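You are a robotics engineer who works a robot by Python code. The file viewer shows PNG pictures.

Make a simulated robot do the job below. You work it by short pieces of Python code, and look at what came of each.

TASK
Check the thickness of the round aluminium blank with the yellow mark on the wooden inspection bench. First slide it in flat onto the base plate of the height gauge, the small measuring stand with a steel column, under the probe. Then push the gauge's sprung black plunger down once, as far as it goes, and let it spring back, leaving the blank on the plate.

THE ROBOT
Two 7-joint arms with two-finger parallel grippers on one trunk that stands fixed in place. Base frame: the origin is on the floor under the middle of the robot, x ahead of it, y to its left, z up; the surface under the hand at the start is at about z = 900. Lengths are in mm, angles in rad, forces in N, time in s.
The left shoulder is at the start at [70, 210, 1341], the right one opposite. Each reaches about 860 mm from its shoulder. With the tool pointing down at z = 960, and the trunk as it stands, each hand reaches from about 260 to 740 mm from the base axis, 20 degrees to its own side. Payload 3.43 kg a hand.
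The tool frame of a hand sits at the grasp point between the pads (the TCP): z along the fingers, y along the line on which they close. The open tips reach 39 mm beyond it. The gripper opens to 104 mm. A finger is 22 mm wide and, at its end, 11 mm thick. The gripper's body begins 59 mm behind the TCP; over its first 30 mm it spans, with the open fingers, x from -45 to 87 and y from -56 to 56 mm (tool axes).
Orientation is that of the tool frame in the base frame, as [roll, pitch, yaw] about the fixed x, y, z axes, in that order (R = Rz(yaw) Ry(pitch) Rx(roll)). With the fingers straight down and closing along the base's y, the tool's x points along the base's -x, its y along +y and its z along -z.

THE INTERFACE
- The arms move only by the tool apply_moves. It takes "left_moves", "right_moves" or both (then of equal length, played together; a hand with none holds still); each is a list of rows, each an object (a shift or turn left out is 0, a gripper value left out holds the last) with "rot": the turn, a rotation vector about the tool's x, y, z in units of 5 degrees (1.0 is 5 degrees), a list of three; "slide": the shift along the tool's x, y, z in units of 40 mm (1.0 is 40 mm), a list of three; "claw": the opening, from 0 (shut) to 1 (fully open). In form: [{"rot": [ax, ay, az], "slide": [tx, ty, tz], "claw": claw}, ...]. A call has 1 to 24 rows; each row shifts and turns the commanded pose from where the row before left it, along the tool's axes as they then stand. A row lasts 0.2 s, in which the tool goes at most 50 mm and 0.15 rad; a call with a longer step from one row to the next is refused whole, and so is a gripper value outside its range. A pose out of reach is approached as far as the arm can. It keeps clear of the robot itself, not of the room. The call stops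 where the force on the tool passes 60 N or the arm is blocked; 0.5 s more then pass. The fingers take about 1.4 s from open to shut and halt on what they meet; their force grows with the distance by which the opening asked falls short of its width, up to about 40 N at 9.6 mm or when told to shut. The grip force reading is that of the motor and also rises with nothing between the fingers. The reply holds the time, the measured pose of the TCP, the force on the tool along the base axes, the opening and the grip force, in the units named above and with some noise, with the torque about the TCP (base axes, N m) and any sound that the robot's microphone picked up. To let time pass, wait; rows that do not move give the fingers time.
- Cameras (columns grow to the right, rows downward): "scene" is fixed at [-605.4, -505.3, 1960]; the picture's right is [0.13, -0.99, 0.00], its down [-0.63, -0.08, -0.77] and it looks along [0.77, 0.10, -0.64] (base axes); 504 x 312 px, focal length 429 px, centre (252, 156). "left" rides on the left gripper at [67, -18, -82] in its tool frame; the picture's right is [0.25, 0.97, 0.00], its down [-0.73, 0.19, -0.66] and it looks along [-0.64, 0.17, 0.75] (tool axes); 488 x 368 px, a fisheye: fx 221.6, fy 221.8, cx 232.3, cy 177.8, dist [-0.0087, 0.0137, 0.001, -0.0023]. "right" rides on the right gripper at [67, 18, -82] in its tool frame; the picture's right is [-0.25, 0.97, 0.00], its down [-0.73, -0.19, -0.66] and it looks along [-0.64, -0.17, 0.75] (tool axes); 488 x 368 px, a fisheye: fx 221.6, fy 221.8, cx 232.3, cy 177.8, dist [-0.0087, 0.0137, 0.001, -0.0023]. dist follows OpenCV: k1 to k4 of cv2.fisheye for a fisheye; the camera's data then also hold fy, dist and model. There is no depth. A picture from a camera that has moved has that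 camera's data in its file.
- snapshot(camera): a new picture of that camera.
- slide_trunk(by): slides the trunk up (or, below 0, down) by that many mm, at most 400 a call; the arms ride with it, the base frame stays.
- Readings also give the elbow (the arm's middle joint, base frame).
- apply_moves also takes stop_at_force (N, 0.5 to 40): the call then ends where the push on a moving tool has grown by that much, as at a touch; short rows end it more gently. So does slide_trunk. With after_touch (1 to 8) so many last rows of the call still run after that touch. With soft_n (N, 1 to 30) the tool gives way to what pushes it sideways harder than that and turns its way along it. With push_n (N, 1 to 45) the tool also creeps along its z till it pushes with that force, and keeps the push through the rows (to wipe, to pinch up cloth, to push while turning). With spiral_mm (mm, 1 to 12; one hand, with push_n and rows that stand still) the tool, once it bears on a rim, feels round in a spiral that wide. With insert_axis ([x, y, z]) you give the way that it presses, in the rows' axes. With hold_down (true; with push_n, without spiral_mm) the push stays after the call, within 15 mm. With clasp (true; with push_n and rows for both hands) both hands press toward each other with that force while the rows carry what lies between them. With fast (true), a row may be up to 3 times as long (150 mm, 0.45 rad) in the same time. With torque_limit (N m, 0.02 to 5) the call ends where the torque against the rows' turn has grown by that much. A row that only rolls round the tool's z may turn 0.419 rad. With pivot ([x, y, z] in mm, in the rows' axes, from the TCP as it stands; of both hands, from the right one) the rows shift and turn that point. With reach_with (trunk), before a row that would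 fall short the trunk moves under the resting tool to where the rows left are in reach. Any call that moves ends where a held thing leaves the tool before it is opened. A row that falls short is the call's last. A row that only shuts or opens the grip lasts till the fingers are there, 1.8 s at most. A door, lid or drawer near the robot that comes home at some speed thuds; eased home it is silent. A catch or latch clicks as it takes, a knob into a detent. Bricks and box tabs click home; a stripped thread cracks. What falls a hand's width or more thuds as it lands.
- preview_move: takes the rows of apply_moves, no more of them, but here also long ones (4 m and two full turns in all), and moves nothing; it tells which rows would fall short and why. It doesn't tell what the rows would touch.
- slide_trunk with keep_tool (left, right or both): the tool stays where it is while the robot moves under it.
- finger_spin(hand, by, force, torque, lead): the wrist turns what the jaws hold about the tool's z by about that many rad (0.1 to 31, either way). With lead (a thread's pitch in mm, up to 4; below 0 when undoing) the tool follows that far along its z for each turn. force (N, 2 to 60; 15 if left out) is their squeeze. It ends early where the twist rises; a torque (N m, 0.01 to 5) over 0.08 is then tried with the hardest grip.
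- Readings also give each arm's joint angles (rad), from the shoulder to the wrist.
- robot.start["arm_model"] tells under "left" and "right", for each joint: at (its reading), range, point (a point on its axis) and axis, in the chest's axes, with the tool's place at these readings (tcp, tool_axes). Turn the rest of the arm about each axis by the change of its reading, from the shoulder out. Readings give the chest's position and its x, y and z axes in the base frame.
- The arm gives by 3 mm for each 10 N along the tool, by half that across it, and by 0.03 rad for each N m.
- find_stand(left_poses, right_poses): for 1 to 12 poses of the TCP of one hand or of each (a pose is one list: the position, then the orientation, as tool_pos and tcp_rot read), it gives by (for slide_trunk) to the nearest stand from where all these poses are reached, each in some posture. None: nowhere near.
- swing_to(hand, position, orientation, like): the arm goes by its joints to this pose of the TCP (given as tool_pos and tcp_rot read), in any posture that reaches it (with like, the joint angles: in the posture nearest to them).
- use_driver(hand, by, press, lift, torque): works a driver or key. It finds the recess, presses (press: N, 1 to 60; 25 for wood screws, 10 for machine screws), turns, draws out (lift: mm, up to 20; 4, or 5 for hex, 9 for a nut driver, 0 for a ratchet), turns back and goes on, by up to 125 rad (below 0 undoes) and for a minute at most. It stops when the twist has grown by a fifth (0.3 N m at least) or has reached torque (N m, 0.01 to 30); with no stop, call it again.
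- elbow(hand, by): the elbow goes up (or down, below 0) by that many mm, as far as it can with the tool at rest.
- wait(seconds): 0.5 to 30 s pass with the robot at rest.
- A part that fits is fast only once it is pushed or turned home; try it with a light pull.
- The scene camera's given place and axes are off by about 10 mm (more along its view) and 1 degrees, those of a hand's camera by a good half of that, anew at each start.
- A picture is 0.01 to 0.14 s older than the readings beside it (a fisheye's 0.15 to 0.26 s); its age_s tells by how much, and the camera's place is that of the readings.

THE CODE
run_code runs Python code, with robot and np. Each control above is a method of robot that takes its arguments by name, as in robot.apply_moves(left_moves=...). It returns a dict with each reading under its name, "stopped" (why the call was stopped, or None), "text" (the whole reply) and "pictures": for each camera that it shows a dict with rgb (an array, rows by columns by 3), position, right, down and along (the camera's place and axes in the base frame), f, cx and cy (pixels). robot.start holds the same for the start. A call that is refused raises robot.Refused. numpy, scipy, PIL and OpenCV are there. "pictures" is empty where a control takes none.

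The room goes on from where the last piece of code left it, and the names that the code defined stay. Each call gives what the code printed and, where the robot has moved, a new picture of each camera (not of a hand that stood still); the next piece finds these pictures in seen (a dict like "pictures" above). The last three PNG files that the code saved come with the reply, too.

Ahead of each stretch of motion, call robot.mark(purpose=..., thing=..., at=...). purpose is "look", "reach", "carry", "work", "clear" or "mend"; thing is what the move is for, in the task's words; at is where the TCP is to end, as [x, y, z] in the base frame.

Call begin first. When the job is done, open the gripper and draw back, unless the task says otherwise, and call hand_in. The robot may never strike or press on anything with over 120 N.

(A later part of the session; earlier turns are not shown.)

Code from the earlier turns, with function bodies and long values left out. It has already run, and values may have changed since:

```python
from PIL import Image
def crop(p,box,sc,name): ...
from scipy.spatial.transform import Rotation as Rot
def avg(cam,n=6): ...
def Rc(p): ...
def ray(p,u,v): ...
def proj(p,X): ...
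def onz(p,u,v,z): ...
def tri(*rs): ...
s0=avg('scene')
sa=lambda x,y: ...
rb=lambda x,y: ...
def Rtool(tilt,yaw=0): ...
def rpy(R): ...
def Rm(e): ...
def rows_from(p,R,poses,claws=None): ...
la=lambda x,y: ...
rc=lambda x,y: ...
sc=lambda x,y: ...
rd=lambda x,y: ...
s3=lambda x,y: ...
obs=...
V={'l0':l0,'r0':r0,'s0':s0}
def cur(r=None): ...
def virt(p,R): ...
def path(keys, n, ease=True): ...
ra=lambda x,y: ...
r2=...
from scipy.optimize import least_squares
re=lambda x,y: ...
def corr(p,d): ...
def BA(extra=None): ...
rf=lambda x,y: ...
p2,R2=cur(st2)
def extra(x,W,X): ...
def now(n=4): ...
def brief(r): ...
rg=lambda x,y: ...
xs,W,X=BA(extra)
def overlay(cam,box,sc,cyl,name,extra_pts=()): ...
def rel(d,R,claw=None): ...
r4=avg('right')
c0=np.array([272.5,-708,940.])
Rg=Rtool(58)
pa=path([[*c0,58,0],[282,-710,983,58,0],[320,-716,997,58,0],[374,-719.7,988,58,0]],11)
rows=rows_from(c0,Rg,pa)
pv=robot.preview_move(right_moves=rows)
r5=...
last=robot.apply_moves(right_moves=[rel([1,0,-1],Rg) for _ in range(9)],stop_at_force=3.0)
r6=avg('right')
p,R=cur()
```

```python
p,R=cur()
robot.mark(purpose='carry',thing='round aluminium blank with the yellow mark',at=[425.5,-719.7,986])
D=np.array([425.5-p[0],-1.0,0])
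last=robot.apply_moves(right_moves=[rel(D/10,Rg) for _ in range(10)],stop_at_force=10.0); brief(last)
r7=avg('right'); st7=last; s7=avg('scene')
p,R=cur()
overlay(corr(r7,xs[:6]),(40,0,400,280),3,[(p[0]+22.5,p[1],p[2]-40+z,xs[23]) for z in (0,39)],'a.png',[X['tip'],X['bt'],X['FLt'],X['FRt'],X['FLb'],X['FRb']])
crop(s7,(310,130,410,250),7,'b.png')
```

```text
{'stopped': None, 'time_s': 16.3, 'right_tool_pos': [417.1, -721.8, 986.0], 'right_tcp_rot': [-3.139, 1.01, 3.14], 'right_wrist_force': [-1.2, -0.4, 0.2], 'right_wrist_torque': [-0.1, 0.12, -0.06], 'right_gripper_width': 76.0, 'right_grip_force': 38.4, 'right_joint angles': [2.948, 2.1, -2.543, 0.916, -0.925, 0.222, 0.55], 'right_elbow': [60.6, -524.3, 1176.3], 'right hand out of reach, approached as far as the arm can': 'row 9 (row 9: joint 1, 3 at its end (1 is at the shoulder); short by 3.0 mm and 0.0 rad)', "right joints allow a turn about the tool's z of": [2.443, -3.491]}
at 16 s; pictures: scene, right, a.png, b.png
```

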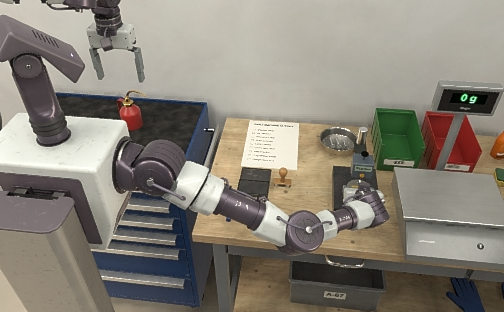

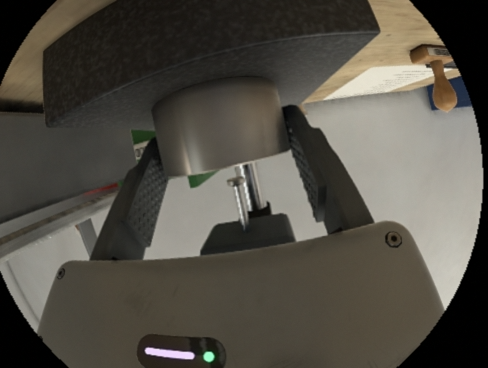

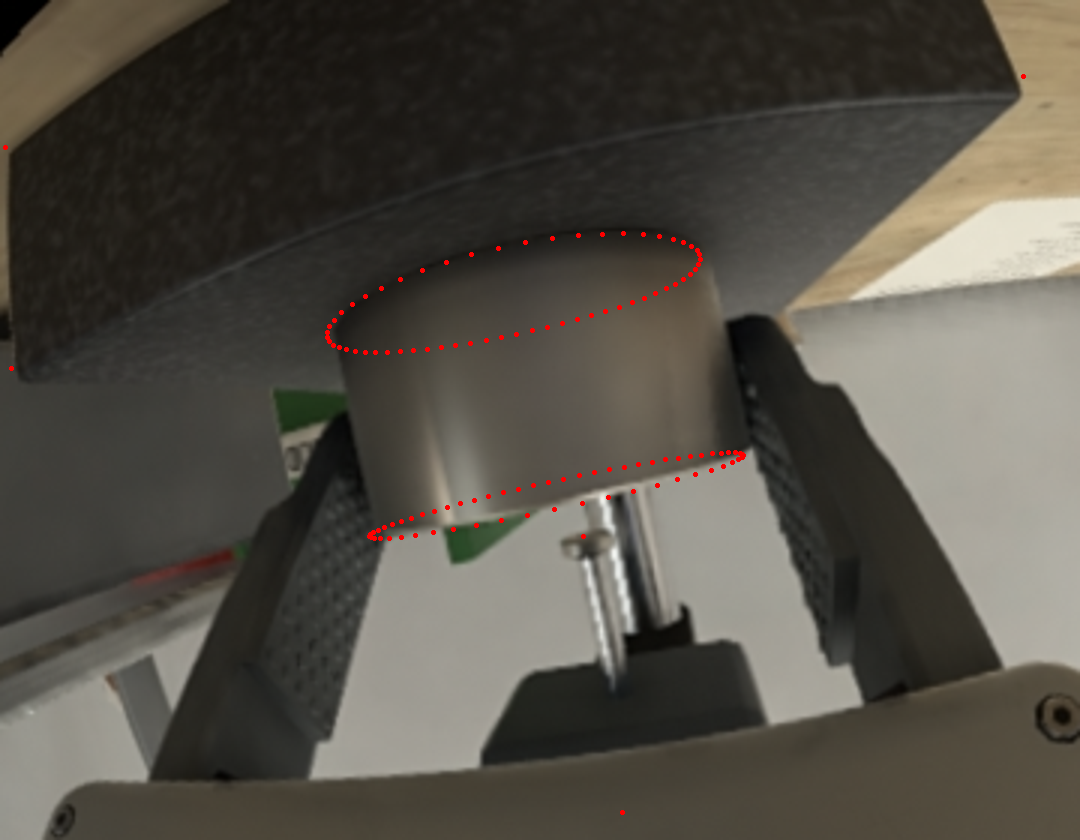

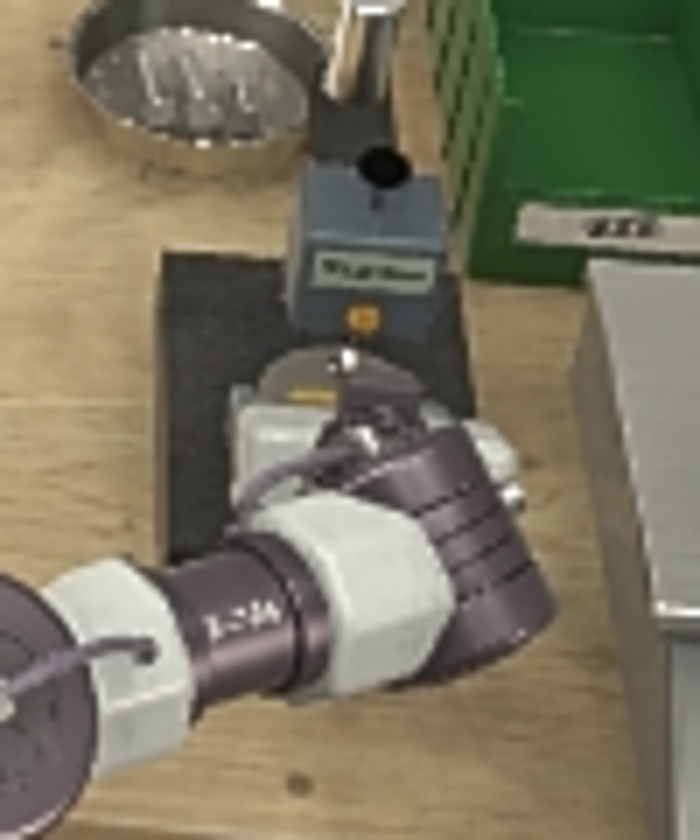

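```python
rh=lambda x,y:(40+x/3-.5,y/3-.5)
V['r5']=r5;V['r6']=r6;V['r7']=r7
for n,q in {'FLt':(1049,126),'FRb':(41,145),'FRt':(66,381),'bt':(686,840),'tip':(641,564)}.items(): obs[n]['r5']=rg(*q)
for n,q in {'FLt':(1058,131),'FRb':(22,147),'FRt':(46,390),'bt':(680,858),'tip':(635,576)}.items(): obs[n]['r6']=rg(*q)
for n,q in {'FLt':(1022,97),'FRb':(10,153),'FRt':(16,380),'tip':(587,545)}.items(): obs[n]['r7']=rh(*q)
xs2,W2,X2=BA(extra)
# blank centre from its bottom rim in this view
def fitc(cam,pts,z,r=37.7):
    P=np.array([onz(cam,*q,z)[:2] for q in pts])
    return least_squares(lambda c:np.linalg.norm(P-c,axis=1)-r,P.mean(0)+[25,0]).x
print('cam shift',[(k,W2[k]['position']-corr(V[k],xs2[:6])['position']) for k in V if k[0]=='r'])
# silhouette edges -> axis
def axis_from_edges(cam,a,b,r=37.7):
    o,d1=ray(cam,*a);_,d2=ray(cam,*b)
    t1=np.arctan2(d1[1],d1[0]);t2=np.arctan2(d2[1],d2[0]);m=(t1+t2)/2
    return o[:2]+r/np.sin(abs(t1-t2)/2)*np.array([np.cos(m),np.sin(m)])
print('blank now',axis_from_edges(W2['r7'],rh(347,400),rh(728,320)),'before',axis_from_edges(W2['r3'],rg(304,440),rg(808,310)))
p,R=cur()
for yaw in (0,-3,-5,-8,4):
    Q=Rot.from_euler('z',yaw,degrees=True).as_matrix()
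    c=np.array([448.5,-720.5,p[2]]);q=c-Q@np.array([22.5,0,0])
    print(yaw,q,robot.preview_move(right_moves=rows_from(p,R,[(q,Q@R)]))['text'])
```

```text
rms 0.6386464441952405 cams [[ 4.61  2.69 -3.17 -0.    0.74 -0.12]
 [-0.97 -0.6   9.58 -0.33  0.58  0.27]
 [ 5.85 -6.25  4.73 -0.66 -0.14  0.12]] 
bench,plate,blank xy,top,r [ 900.83  943.7   295.13 -708.21  939.95   37.7 ] [0.82 0.8  1.24 0.75 0.78 0.3 ]
mark [ 298.19 -702.36  939.96] [1.38 0.75 0.85]
FLt [ 377.54 -645.57  943.66] [1.27 0.68 0.74]
FLb [ 377.5  -645.91  900.81] [1.3  0.75 0.85]
FRt [ 377.6  -793.53  943.53] [1.35 0.87 0.75]
FRb [ 377.84 -793.42  901.01] [1.37 0.89 0.83]
BLt [ 581.89 -646.31  943.93] [1.89 1.14 0.94]
pl [ 447.96 -719.48 1118.39] [1.37 0.78 0.91]
bt [ 424.55 -719.47 1050.72] [1.26 0.7  0.78]
tip [ 447.97 -719.49  998.34] [1.38 0.69 0.73]
cam shift [('r0', array([ 0.02, -0.04,  0.27])), ('r1', array([0.01, 0.05, 0.41])), ('r2', array([ 1.28, -0.17,  0.17])), ('r3', array([-0.54,  0.14,  1.32])), ('r5', array([-0.75,  0.25, -1.59])), ('r6', array([ 0.98, -0.19, -0.36])), ('r7', array([-0.66, -0.01, -0.15]))]
blank now [ 437.46 -719.65] before [ 294.6  -708.35]
0 [ 426.  -720.5  986. ] right hand would fall short: row 1 (row 1: joint 1, 3 at its end (1 is at the shoulder); short by 6.0 mm and 0.0 rad; another posture of the arm reaches the last pose; with reach_with the robot looks for a place from which the rows are in reach)
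-3 [ 426.03 -719.32  986.  ] every row is in reach
-5 [ 426.09 -718.54  986.  ] every row is in reach
-8 [ 426.22 -717.37  986.  ] every row is in reach
4 [ 426.05 -722.07  986.  ] right hand would fall short: row 1 (row 1: joint 1, 3 at its end (1 is at the shoulder); short by 9.0 mm and 0.07 rad; another posture of the arm reaches the last pose; with reach_with the robot looks for a place from which the rows are in reach)
at 16 s; pictures: scene
```

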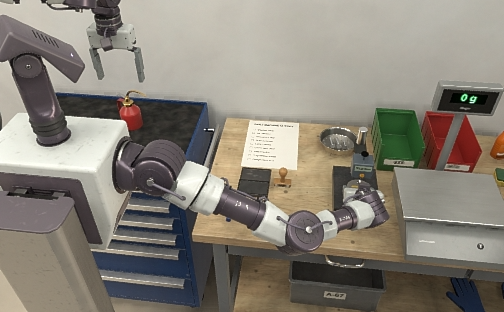

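```python
p,R=cur()
off=np.array([22.,0,0]);c1=p+off
pa=[]
for t in (0.15,0.4,0.65,0.87,1.0):
    Q=Rot.from_euler('z',-5*t,degrees=True).as_matrix()
    pa.append((c1+t*np.array([9.5,0,0])-Q@off,Q@Rg))
rows=rows_from(p,Rg,pa)
pv=robot.preview_move(right_moves=rows);print(pv['text'])
if 'every row' in pv['text']:
    robot.mark(purpose='carry',thing='round aluminium blank with the yellow mark',at=[float(x) for x in pa[-1][0]])
    last=robot.apply_moves(right_moves=rows,stop_at_force=10.0); brief(last)
    r8=avg('right'); st8=last; s8=avg('scene')
    crop(r8,(40,0,400,280),3,'a.png');crop(s8,(310,130,410,250),7,'b.png')
```

```text
every row is in reach
{'stopped': None, 'time_s': 17.6, 'right_tool_pos': [426.0, -717.7, 985.7], 'right_tcp_rot': [3.141, 1.014, 3.049], 'right_wrist_force': [-0.8, -0.4, -2.4], 'right_wrist_torque': [-0.05, 0.15, -0.05], 'right_gripper_width': 76.0, 'right_grip_force': 38.8, 'right_joint angles': [2.934, 2.168, -2.48, 1.04, -0.871, 0.079, 0.627], 'right_elbow': [56.1, -515.9, 1156.1], "right joints allow a turn about the tool's z of": [2.269, -3.665]}
at 18 s; pictures: scene, right, a.png, b.png
```

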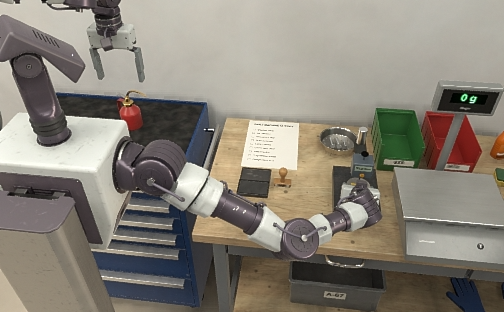

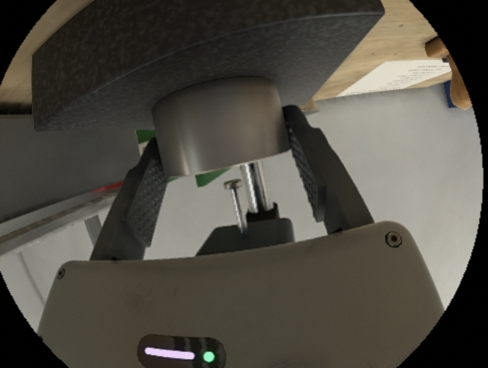

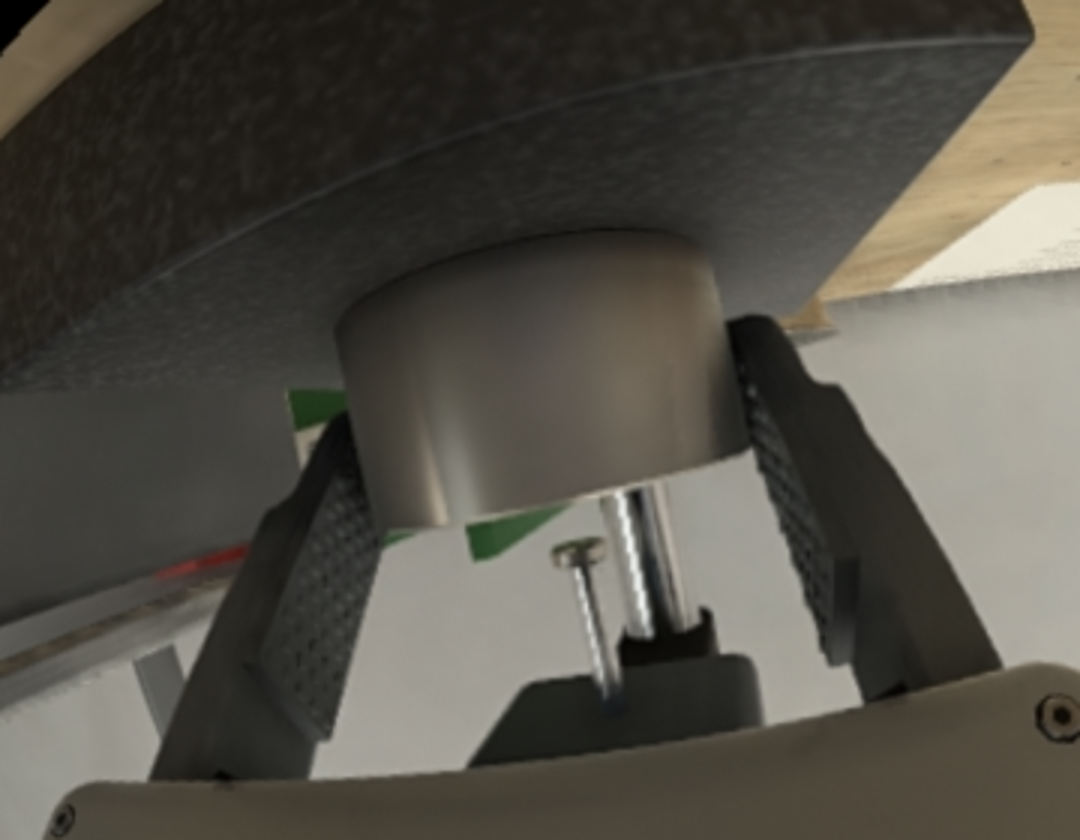

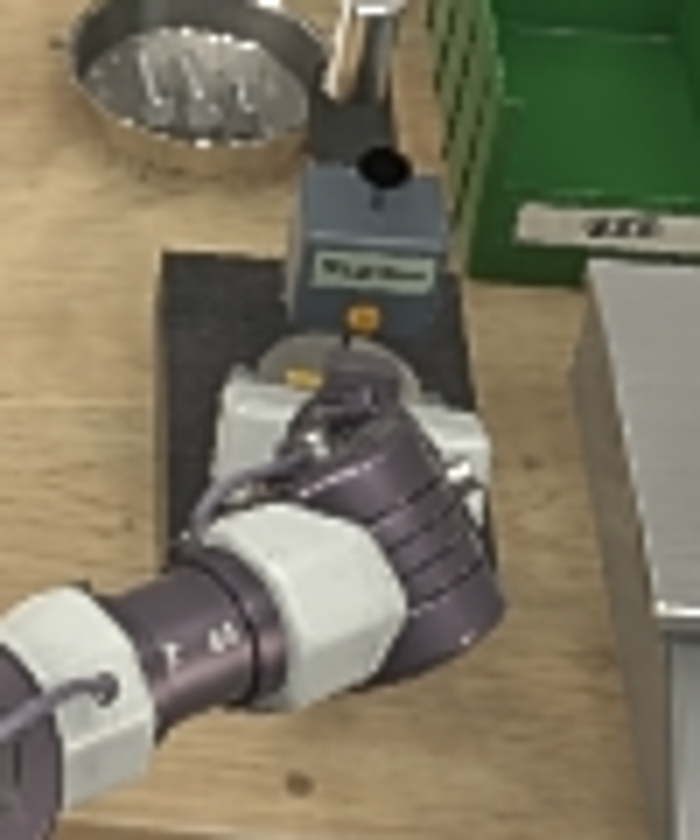

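```python
c8=corr(r8,xs2[:6])
print('blank',axis_from_edges(c8,rh(347,400),rh(728,320)),'tip px',proj(c8,X2['tip']),rh(579,553))
p,R=cur();Rg2=Rtool(58,-5)
pa1=path([[*p,58,-5],[385,-714,997,58,-5],[352,-712,1022,57,-5]],5)
for yaw in (-5,-10,-15):
  for tilt in (20,25,30):
    pa2=path([[352,-712,1022,57,-5],[345,-712,1085,49,-5],[375,-714,1170,37,(yaw-5)/2],[410,-717,1192,tilt+2,yaw],[430,-718,1190,tilt,yaw]],12)
    rows=rows_from(p,Rg2,pa1+pa2+[(np.array([431,-718,z]),Rtool(tilt,yaw)) for z in (1180,1170,1160,1150)])
    print(yaw,tilt,robot.preview_move(right_moves=rows)['text'])
for q,Q in pa1+pa2: print(q,'tip front',q+Q@[-11,0,54],'tip low',q+Q@[11,0,54],'body',q+Q@[-45,0,-59])
```

```text
blank [ 447.53 -718.92] tip px [[231.96 184.12]] (232.5, 183.83333333333334)
-5 20 right hand would fall short: row 14 (row 14: joint 5 at its end (1 is at the shoulder); short by 6.0 mm and 0.052 rad; another posture of the arm reaches the last pose; with reach_with the robot looks for a place from which the rows are in reach)
-5 25 every row is in reach
-5 30 every row is in reach
-10 20 right hand would fall short: row 14 (row 14: joint 5 at its end (1 is at the shoulder); short by 4.0 mm and 0.035 rad; another posture of the arm reaches the last pose; with reach_with the robot looks for a place from which the rows are in reach)
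-10 25 every row is in reach
-10 30 every row is in reach
-15 20 right hand would fall short: row 14 (row 14: joint 5 at its end (1 is at the shoulder); short by 3.0 mm and 0.017 rad; another posture of the arm reaches the last pose; with reach_with the robot looks for a place from which the rows are in reach)
-15 25 every row is in reach
-15 30 every row is in reach
[ 414.61 -716.56  987.38] tip front [ 466.03 -721.06  968.1 ] tip low [ 454.42 -720.05  949.44] body [ 388.52 -714.28 1056.81]
[ 395.73 -714.84  992.78] tip front [ 447.16 -719.34  973.49] tip low [ 435.54 -718.32  954.83] body [ 369.64 -712.55 1062.2 ]
[ 375.77 -713.36 1001.79] tip front [ 427.17 -717.85  982.42] tip low [ 415.53 -716.84  963.78] body [ 349.8  -711.08 1071.26]
[ 360.18 -712.39 1013.81] tip front [ 411.4  -716.87  993.97] tip low [ 399.59 -715.84  975.44] body [ 334.83 -710.17 1083.51]
[ 352. -712. 1022.] tip front [ 403.08 -716.47 1001.81] tip low [ 391.15 -715.42  983.36] body [ 327.12 -709.82 1091.87]
[ 349.75 -712.   1030.95] tip front [ 400.44 -716.43 1009.79] tip low [ 388.15 -715.36  991.57] body [ 326.21 -709.94 1101.29]
[ 347.31 -712.   1044.55] tip front [ 397.36 -716.38 1021.9 ] tip low [ 384.54 -715.26 1004.05] body [ 325.84 -710.12 1115.55]
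[ 345.59 -712.   1062.13] tip front [ 394.72 -716.3  1037.54] tip low [ 381.23 -715.12 1020.21] body [ 326.88 -710.36 1133.92]
[ 345.   -712.   1082.69] tip front [ 392.94 -716.19 1055.82] tip low [ 378.65 -714.94 1039.14] body [ 329.67 -710.66 1155.27]
[ 347.19 -712.14 1106.05] tip front [ 393.6  -716.51 1076.64] tip low [ 378.45 -715.08 1060.75] body [ 335.75 -711.06 1179.35]
[ 354.35 -712.59 1131.18] tip front [ 398.89 -717.75 1099.13] tip low [ 382.89 -715.9  1084.15] body [ 347.15 -711.76 1205.02]
[ 364.77 -713.28 1154.13] tip front [ 407.25 -719.52 1119.58] tip low [ 390.5  -717.06 1105.54] body [ 361.77 -712.84 1228.27]
[ 376.13 -714.09 1171.42] tip front [ 416.6  -721.36 1134.72] tip low [ 399.24 -718.24 1121.56] body [ 376.9  -714.22 1245.62]
[ 391.5  -715.5  1185.32] tip front [ 429.94 -724.48 1146.88] tip low [ 412.24 -720.34 1134.5 ] body [ 395.38 -716.41 1259.42]
[ 407.6  -716.84 1191.86] tip front [ 444.45 -726.69 1152.09] tip low [ 426.48 -721.89 1140.34] body [ 413.91 -718.53 1265.78]
[ 420.64 -717.58 1191.62] tip front [ 456.52 -727.2  1150.92] tip low [ 438.28 -722.31 1139.63] body [ 428.7  -719.74 1265.35]
[ 430. -718. 1190.] tip front [ 465.28 -727.45 1148.73] tip low [ 446.88 -722.52 1137.73] body [ 439.15 -720.45 1263.6 ]
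at 18 s; pictures: scene
```

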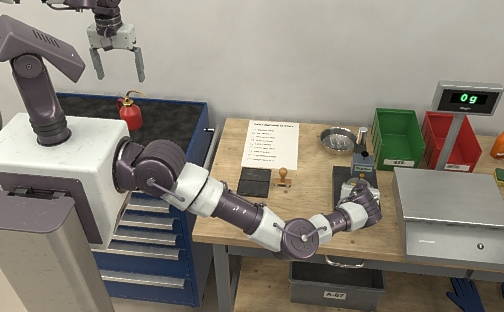

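```python
p,R=cur()
pa1=path([[*p,58,-5],[385,-714,997,58,-5],[348,-711,1024,57,-5]],5)
robot.mark(purpose='clear',thing='round aluminium blank with the yellow mark',at=[348,-711,1024])
last=robot.apply_moves(right_moves=[{'claw':1.0}]+rows_from(p,Rg2,pa1)); brief(last)
r9=avg('right'); st9=last; s9=avg('scene')
overlay(corr(r9,xs2[:6]),(80,0,380,270),4,[(448,-719.5,z,37.7) for z in (943.7,982.8)],'a.png',[X2['tip'],X2['bt'],X2['FLt'],X2['FRt']])
```

```text
{'stopped': None, 'time_s': 20.3, 'right_tool_pos': [348.1, -711.4, 1023.6], 'right_tcp_rot': [-3.137, 0.992, 3.051], 'right_wrist_force': [-0.4, -0.7, 0.2], 'right_wrist_torque': [0.01, 0.0, 0.04], 'right_gripper_width': 104.1, 'right_grip_force': 0.1, 'right_joint angles': [2.601, 2.232, -2.128, 1.307, -0.99, 0.056, 0.733], 'right_elbow': [-17.1, -506.0, 1160.3], "right joints allow a turn about the tool's z of": [2.443, -4.538]}
at 20 s; pictures: scene, right, a.png
```

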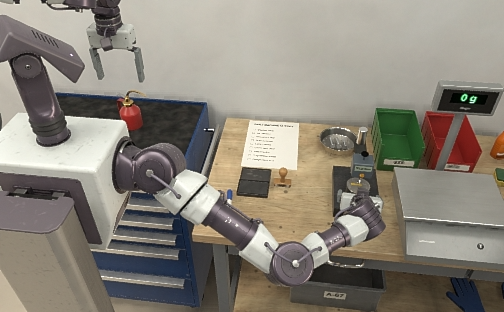

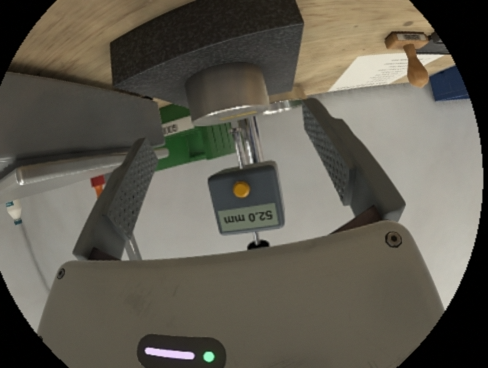

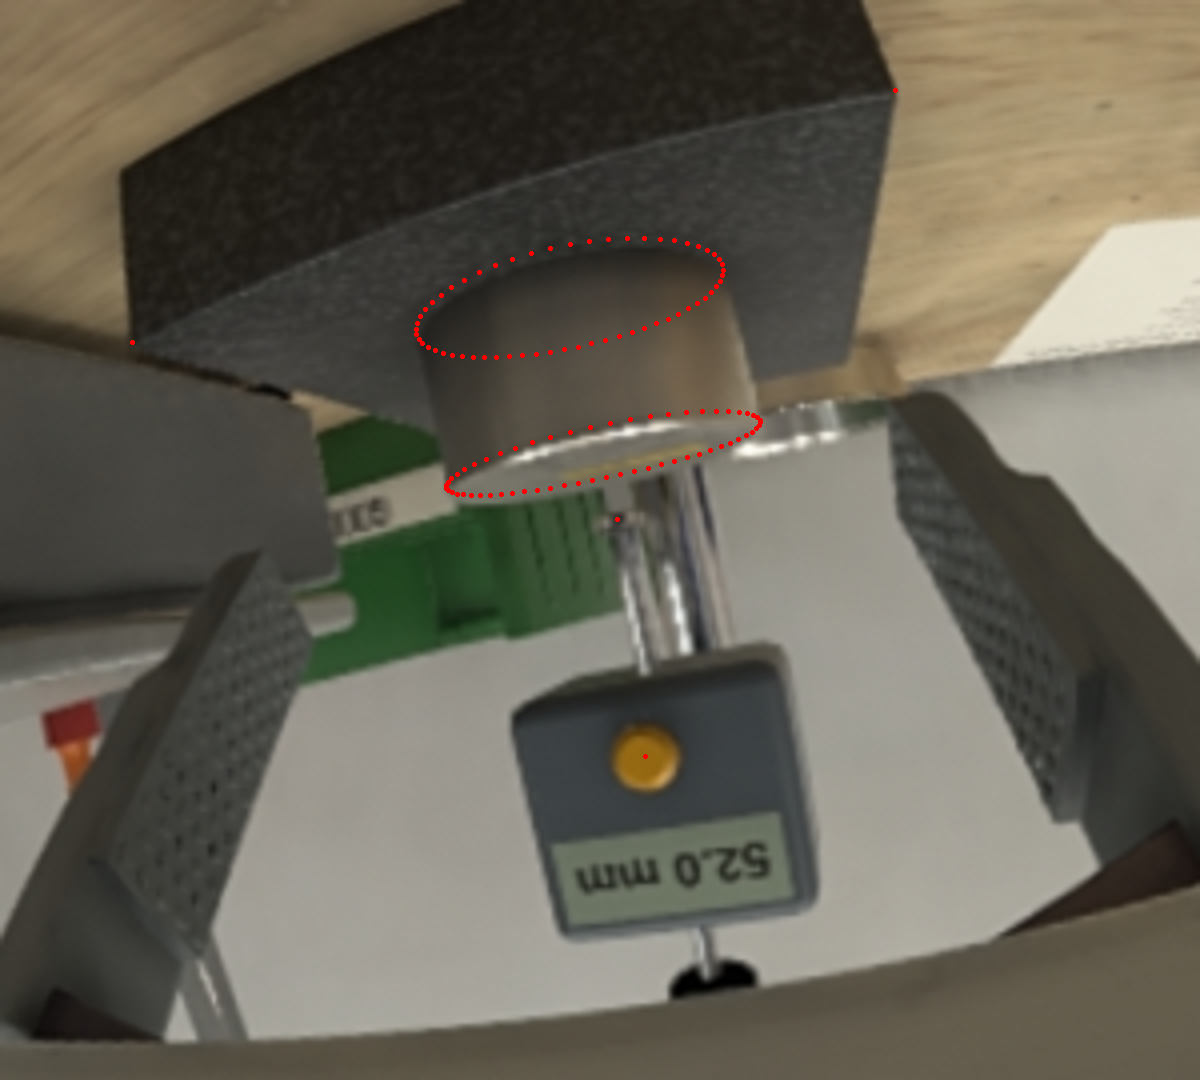

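```python
def tool_pt(u,v,axis,val):
    o,d=ray(corr(r2,xs2[:6]),u,v);o=R2.T@(o-p2);d=R2.T@d
    return o+d*(val-o[axis])/d[axis]
print('pad rear corner open',tool_pt(*rg(1087,550),0,11),'at 76',tool_pt(*rg(957,623),0,11),'other',tool_pt(*rg(108,743),0,11),tool_pt(*rg(185,765),0,11))
p,R=cur()
pa2=path([[*p,57,-5],[340,-712,1085,49,-5],[366,-714,1170,38,-5],[405,-716.5,1195,30,-5],[431,-718,1194,28,-5]],12)
rows=rows_from(p,Rtool(57,-5),pa2,[None,0.0]+[None]*10)
pv=robot.preview_move(right_moves=rows+[rel([0,0,-10],Rtool(28,-5))]*4);print(pv['text'])
if 'every row' in pv['text']:
    robot.mark(purpose='reach',thing="the gauge's sprung black plunger",at=[431,-718,1194])
    last=robot.apply_moves(right_moves=rows); brief(last)
    r10=avg('right'); st10=last; s10=avg('scene')
    overlay(corr(r10,xs2[:6]),(130,0,330,240),5,[(448,-719.5,1121,11)],'a.png',[X2['tip'],X2['bt']])
    crop(s10,(320,100,410,220),8,'b.png')
```

```text
pad rear corner open [ 11.    53.75 -29.04] at 76 [ 11.    38.68 -34.73] other [ 11.   -51.33 -30.89] [ 11.   -37.52 -35.86]
every row is in reach
{'stopped': None, 'time_s': 24.1, 'right_tool_pos': [431.8, -717.4, 1194.9], 'right_tcp_rot': [-3.139, 0.488, 3.046], 'right_wrist_force': [-0.2, -0.4, 0.7], 'right_wrist_torque': [-0.03, -0.02, -0.02], 'right_gripper_width': 0.0, 'right_grip_force': 39.5, 'right_joint angles': [2.279, 1.438, -1.981, 0.935, -1.41, 0.093, 1.155], 'right_elbow': [136.2, -557.3, 1380.2], "right joints allow a turn about the tool's z of": [1.92, -4.189]}
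at 24 s; pictures: scene, right, a.png, b.png
```

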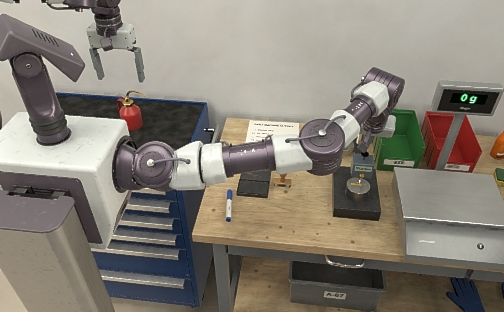

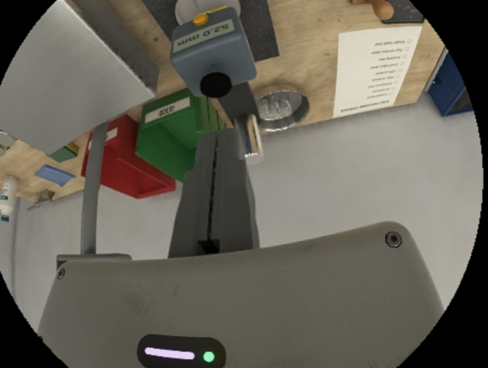

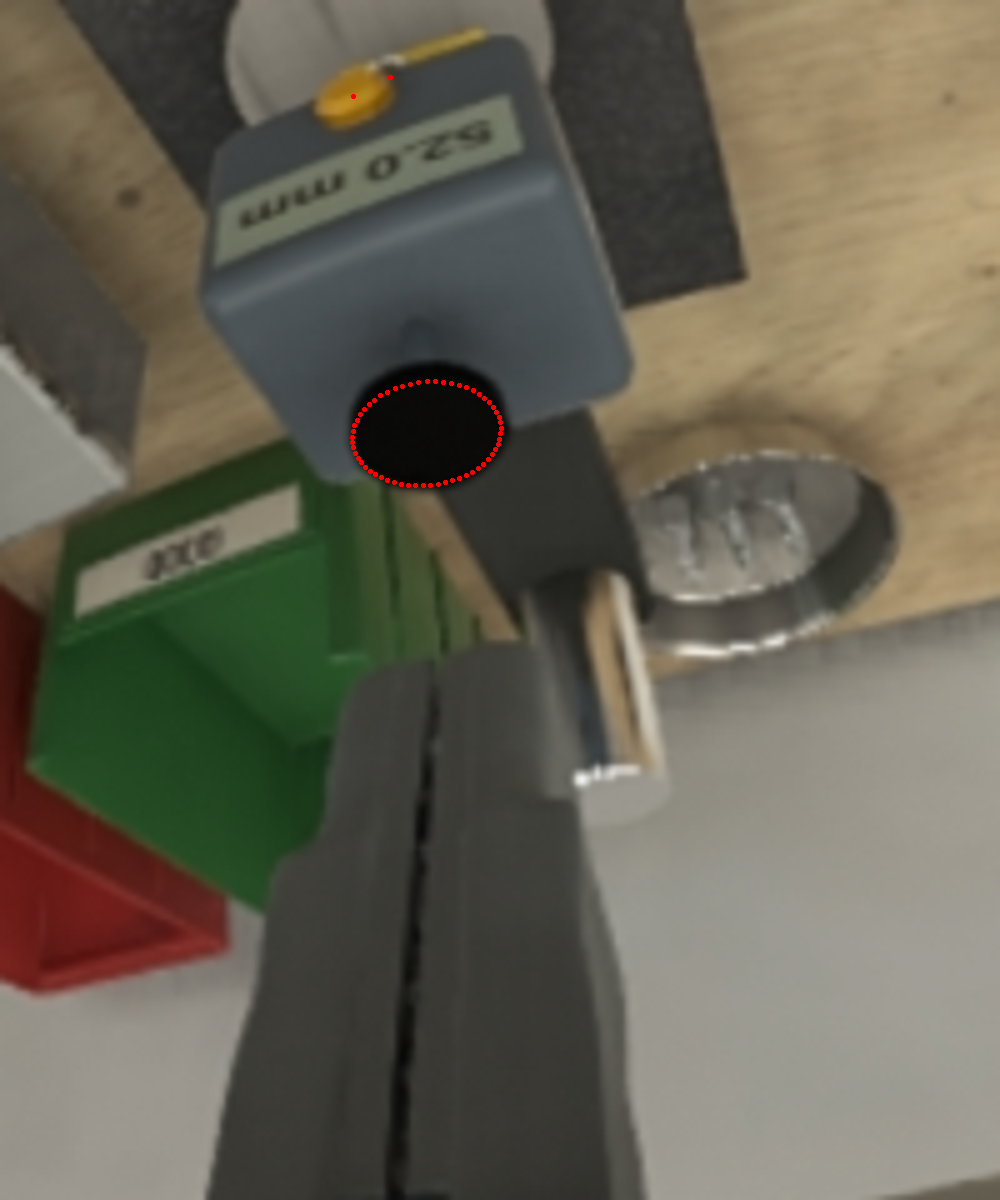

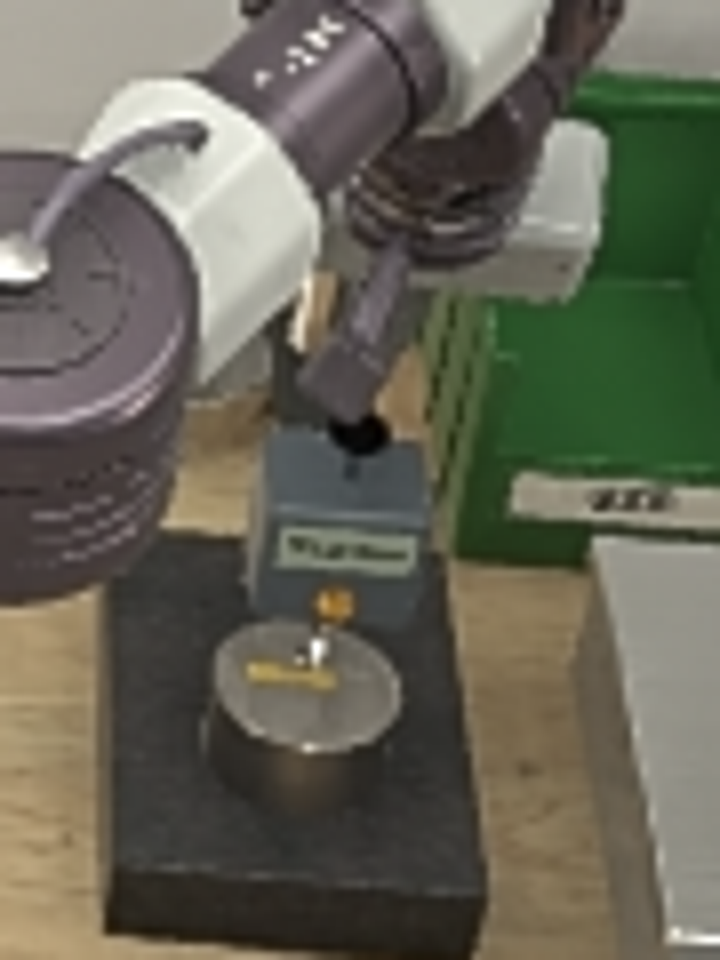

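```python
ri=lambda x,y:(130+x/5-.5,y/5-.5)
p,R=cur()
for xx in (11,10,9):
    t=tool_pt(*ri(437,657),0,xx);print(t,p+R@t)
print('cap',tri(ray(corr(r10,xs2[:6]),*ri(429,424)),ray(W2['r2'],*obs['pl']['r2']),ray(W2['r1'],*obs['pl']['r1'])))
```

```text
[11.   -0.21 19.45] [ 431.18 -717.6  1172.57]
[10.   -0.6  21.38] [ 432.92 -718.17 1171.33]
[ 9.   -0.99 23.3 ] [ 434.66 -718.73 1170.1 ]
cap (array([ 448.16, -719.42, 1118.41]), [0.4, 0.3, 0.1])
at 24 s; pictures: none, as the robot has not moved
```

```python
p,R=cur();Rp=Rtool(28,-5)
tg=p+np.array([15.3,-1.6,-43])
pa=path([[*p,28,-5],[*(p+[12,-1.3,-20]),28,-5],[*tg,28,-5]],5)
rows=rows_from(p,Rp,pa)
pv=robot.preview_move(right_moves=rows+[rel([0,0,-2],Rp)]*17);print(pv['text'])
if 'every row' in pv['text']:
    robot.mark(purpose='reach',thing="the gauge's sprung black plunger",at=[float(x) for x in tg])
    last=robot.apply_moves(right_moves=rows); brief(last)
    r11=avg('right'); st11=last; s11=avg('scene')
    p,R=cur();e=p+R@[11,0,19.5];print('edge',e)
    overlay(corr(r11,xs2[:6]),(130,0,330,240),5,[(448,-719.5,1121,11)],'a.png',[e,[e[0],e[1],1121.5]])
    crop(s11,(320,100,410,220),8,'b.png')
```

```text
every row is in reach
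{'stopped': None, 'time_s': 26.1, 'right_tool_pos': [447.5, -719.6, 1150.0], 'right_tcp_rot': [-3.139, 0.488, 3.046], 'right_wrist_force': [0.5, 0.0, 0.9], 'right_wrist_torque': [0.0, -0.02, 0.0], 'right_gripper_width': 0.0, 'right_grip_force': 39.3, 'right_joint angles': [2.107, 1.433, -2.0, 0.944, -1.239, 0.18, 1.204], 'right_elbow': [145.6, -556.9, 1371.9], "right joints allow a turn about the tool's z of": [1.745, -4.189]}
edge [ 446.92 -719.6  1127.62]
at 26 s; pictures: scene, right, a.png, b.png
```

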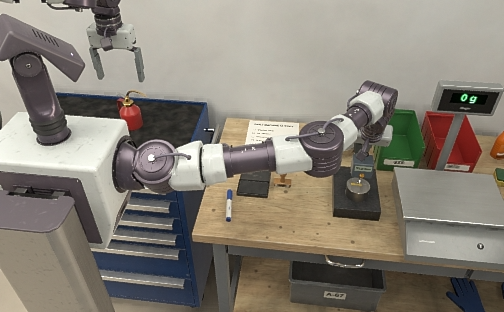

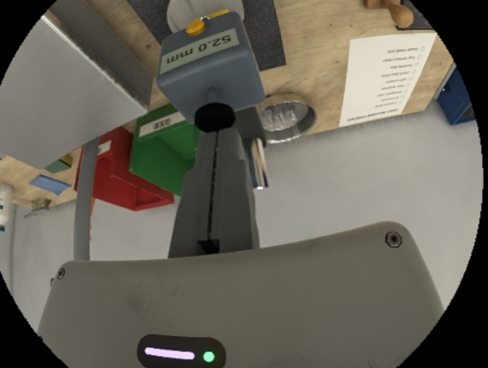

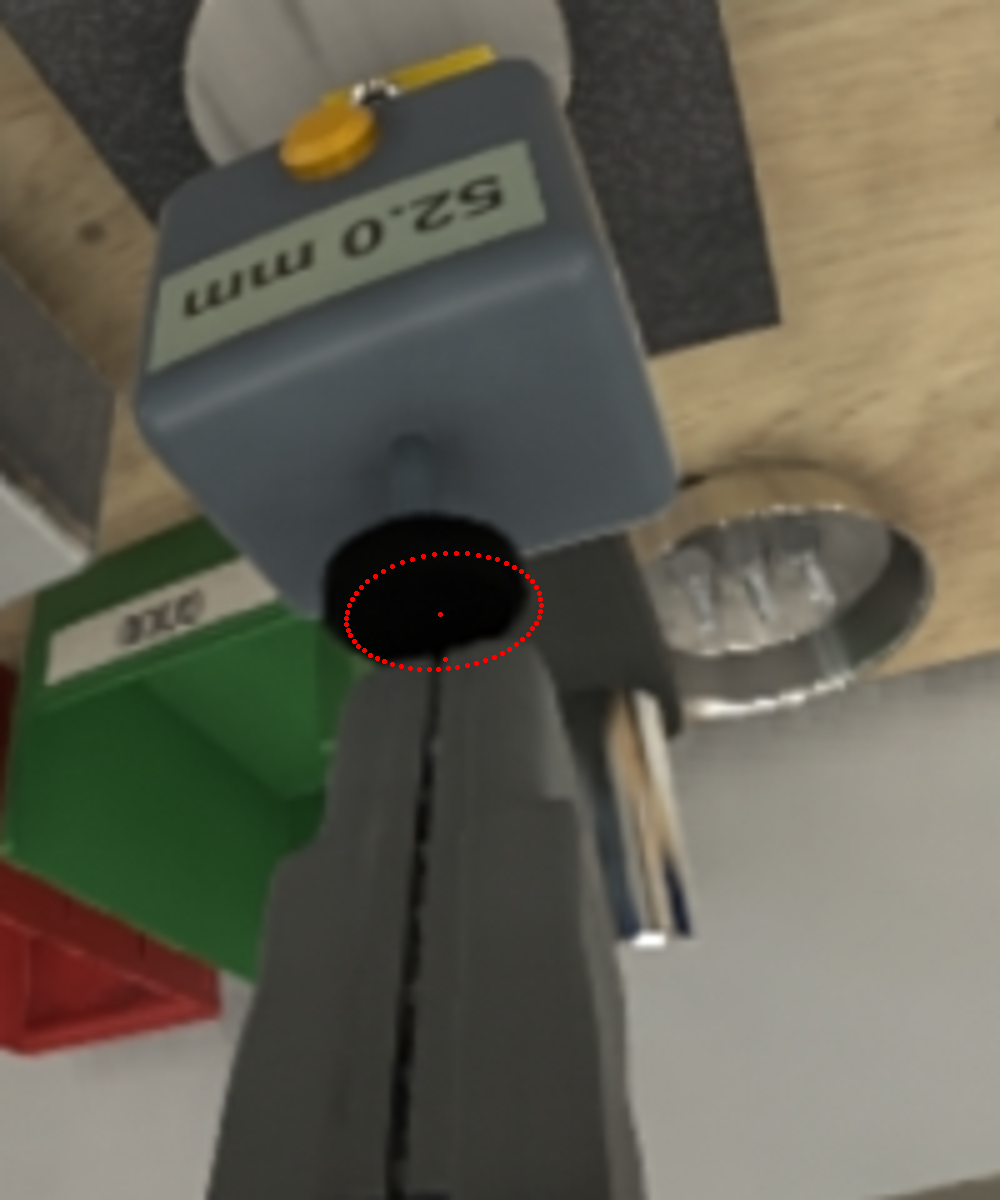

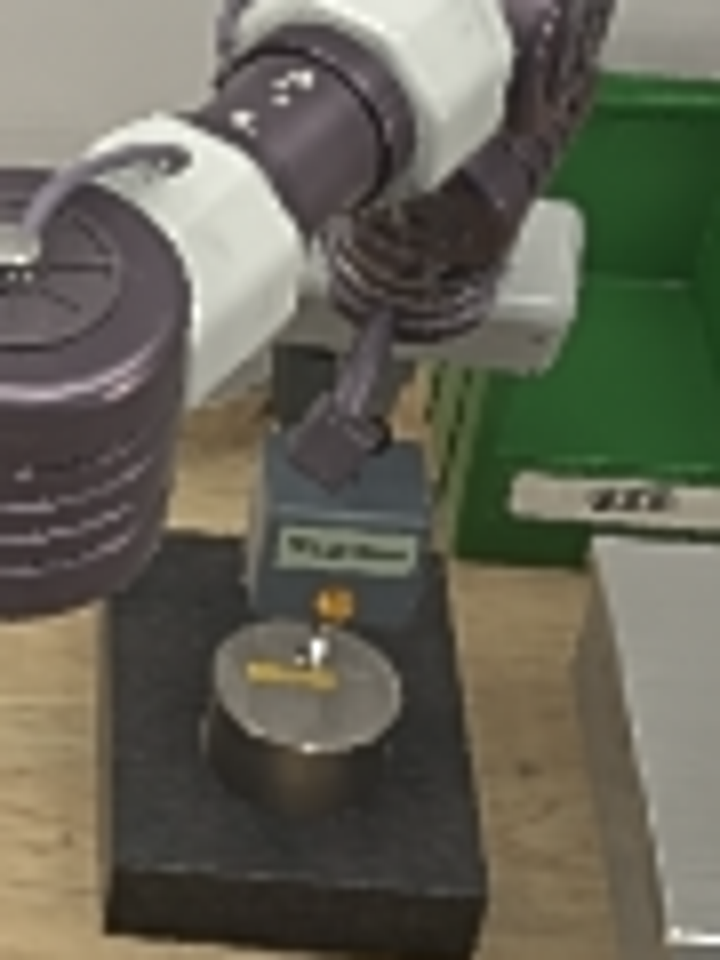

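```python
p,R=cur()
steps=[2,2.5,2.5,2.5,2.5,2,2,1.5,1.5,1.2,1,1,0.8]
rows=[rel([0,-0.4 if i<2 else 0,-s],Rp) for i,s in enumerate(steps)]
robot.mark(purpose='work',thing="the gauge's sprung black plunger",at=[447.5,-720,float(p[2]-sum(steps))])
last=robot.apply_moves(right_moves=rows,stop_at_force=25.0); brief(last)
r12=avg('right',2); st12=last; s12=avg('scene',1)
im=Image.fromarray(r12['rgb']).crop((130,0,310,190)).rotate(180);im.resize((900,950),Image.BICUBIC).save('a.png')
crop(s12,(320,100,410,220),8,'b.png')
```

```text
{'stopped': None, 'time_s': 29.0, 'right_tool_pos': [447.1, -720.0, 1133.3], 'right_tcp_rot': [-3.135, 0.493, 3.049], 'right_wrist_force': [0.2, -2.6, 11.9], 'right_wrist_torque': [-0.09, -0.02, 0.01], 'right_gripper_width': 0.0, 'right_grip_force': 34.6, 'right_joint angles': [2.046, 1.445, -2.0, 0.969, -1.169, 0.199, 1.225], 'right_elbow': [141.4, -559.5, 1365.7], "right joints allow a turn about the tool's z of": [1.745, -4.189], 'heard': 'click'}
at 29 s; pictures: scene, right, a.png, b.png
```

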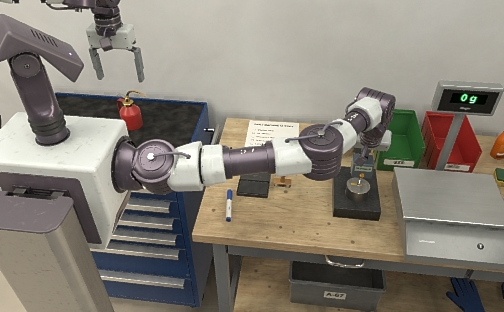

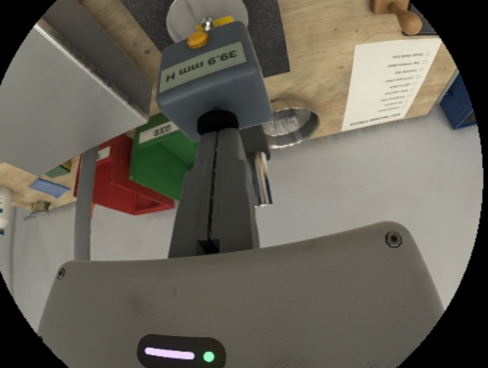

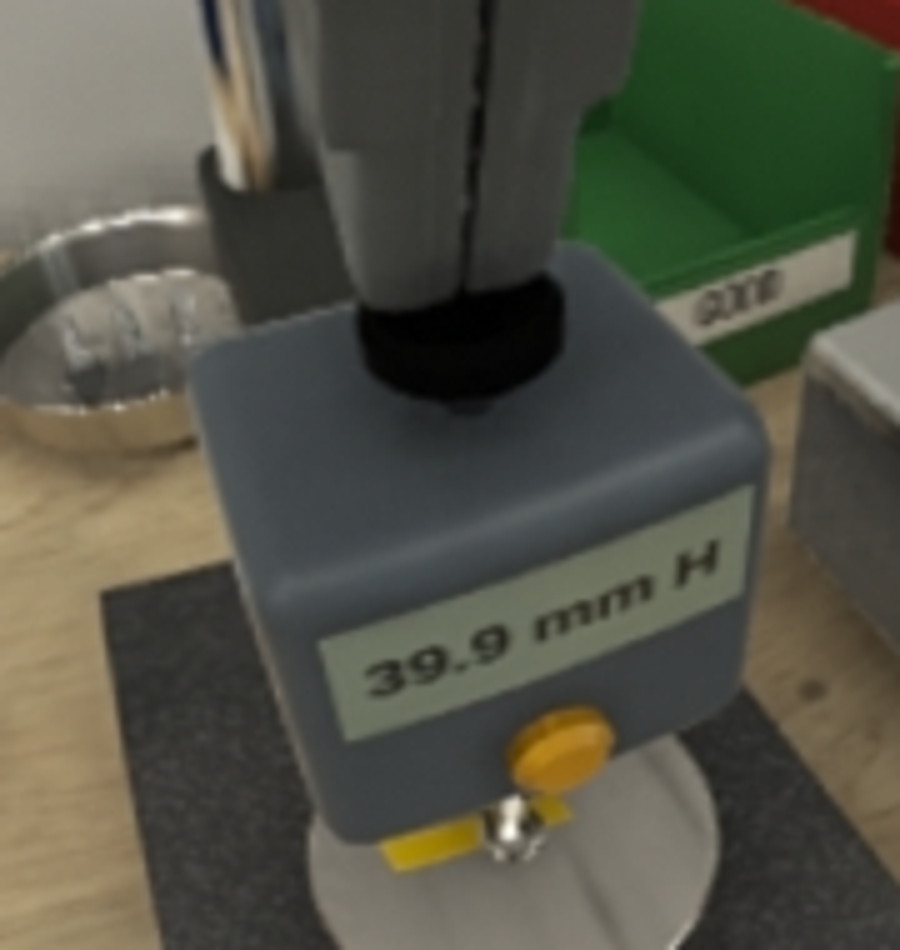

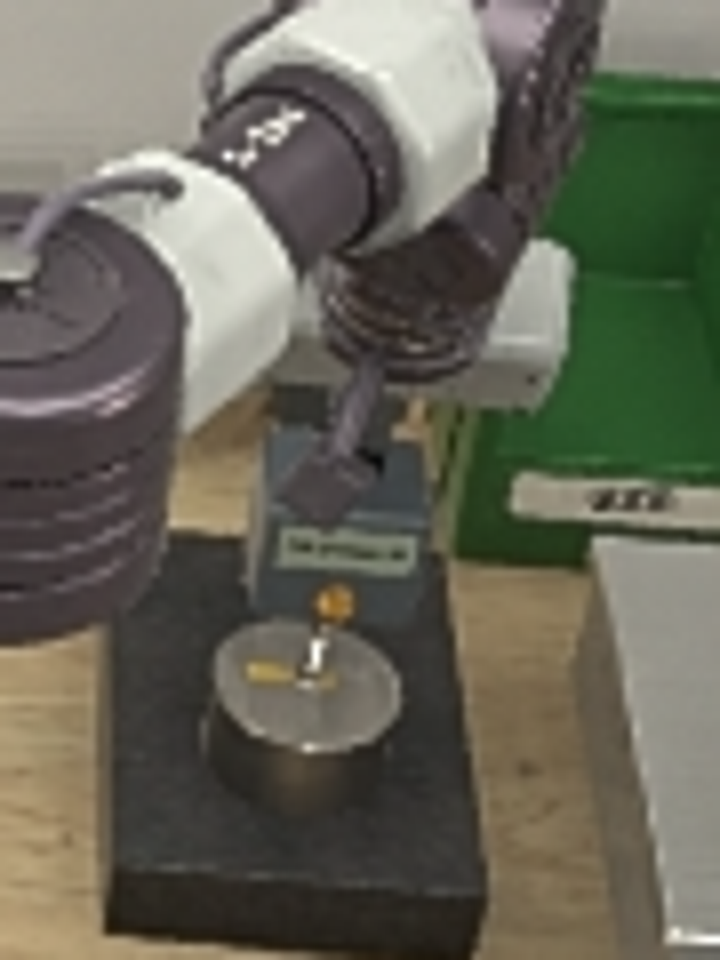

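```python
p,R=cur()
c=np.array([447.3,-720,1129.])
pa=[(c+[0,0,z],Rp) for z in (4,10,18,30)]+[(c+np.array(d),Rp) for d in ([-5,1,48],[-20,5,68],[-45,14,85],[-72,25,96],[-92,34,101],[-102,39,103])]
rows=rows_from(c,Rp,pa,[None]*6+[1.0]+[None]*3)
pv=robot.preview_move(right_moves=rows);print(pv['text'])
if 'every row' in pv['text']:
    robot.mark(purpose='clear',thing="the gauge's sprung black plunger",at=[float(x) for x in pa[-1][0]])
    last=robot.apply_moves(right_moves=rows); brief(last)
    r13=avg('right',3); s13=avg('scene',3)
    overlay(corr(r13,xs2[:6]),(110,0,310,200),5,[(448,-719.5,1121,11),(448,-719.5,983.6,37.7)],'a.png')
    Image.open('a.png').rotate(180).save('a.png')
    Image.fromarray(np.hstack([s0['rgb'][90:270,300:440],s13['rgb'][90:270,300:440]])).resize((1400,900),Image.BICUBIC).save('b.png')
```

```text
right hand would fall short: row 7, 8, 9, 10 (row 7: joint 3, 5 at its end (1 is at the shoulder); short by 5.0 mm and 0.0 rad; another posture of the arm reaches the last pose; with reach_with the robot looks for a place from which the rows are in reach)
at 29 s; pictures: scene
```

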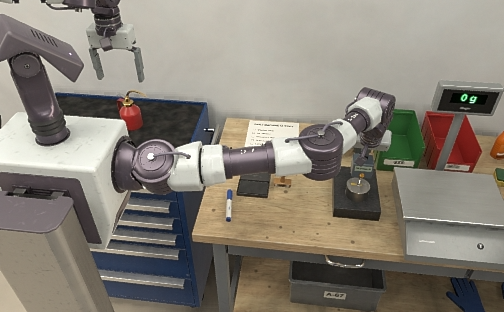

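```python
pa=[(c+[0,0,z],Rp) for z in (4,10,18,30)]+[(c+np.array(d[:3]),Rtool(d[3],-5)) for d in ([-5,1,45,29],[-20,4,59,31],[-45,10,68,34],[-75,18,72,37],[-98,25,73,39],[-110,29,73,40])]
rows=rows_from(c,Rp,pa,[None]*6+[1.0]+[None]*3)
pv=robot.preview_move(right_moves=rows);print(pv['text'])
if 'every row' in pv['text']:
    robot.mark(purpose='clear',thing="the gauge's sprung black plunger",at=[float(x) for x in pa[-1][0]])
    last=robot.apply_moves(right_moves=rows); brief(last)
    r13=avg('right',3); s13=avg('scene',3)
    overlay(corr(r13,xs2[:6]),(110,0,310,200),5,[(448,-719.5,1121,11),(448,-719.5,983.6,37.7)],'a.png')
    Image.open('a.png').rotate(180).save('a.png')
    Image.fromarray(np.hstack([s0['rgb'][90:270,300:440],s13['rgb'][90:270,300:440]])).resize((1400,900),Image.BICUBIC).save('b.png')
```

```text
every row is in reach
{'stopped': None, 'time_s': 31.5, 'right_tool_pos': [336.3, -690.5, 1200.4], 'right_tcp_rot': [-3.14, 0.699, 3.053], 'right_wrist_force': [-0.9, -0.5, -0.3], 'right_wrist_torque': [0.03, 0.02, 0.0], 'right_gripper_width': 103.9, 'right_grip_force': 0.1, 'right_joint angles': [2.037, 1.888, -1.47, 1.503, -1.433, 0.023, 1.26], 'right_elbow': [-5.0, -553.4, 1304.3], "right joints allow a turn about the tool's z of": [1.745, -4.363]}
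at 32 s; pictures: scene, right, a.png, b.png
```

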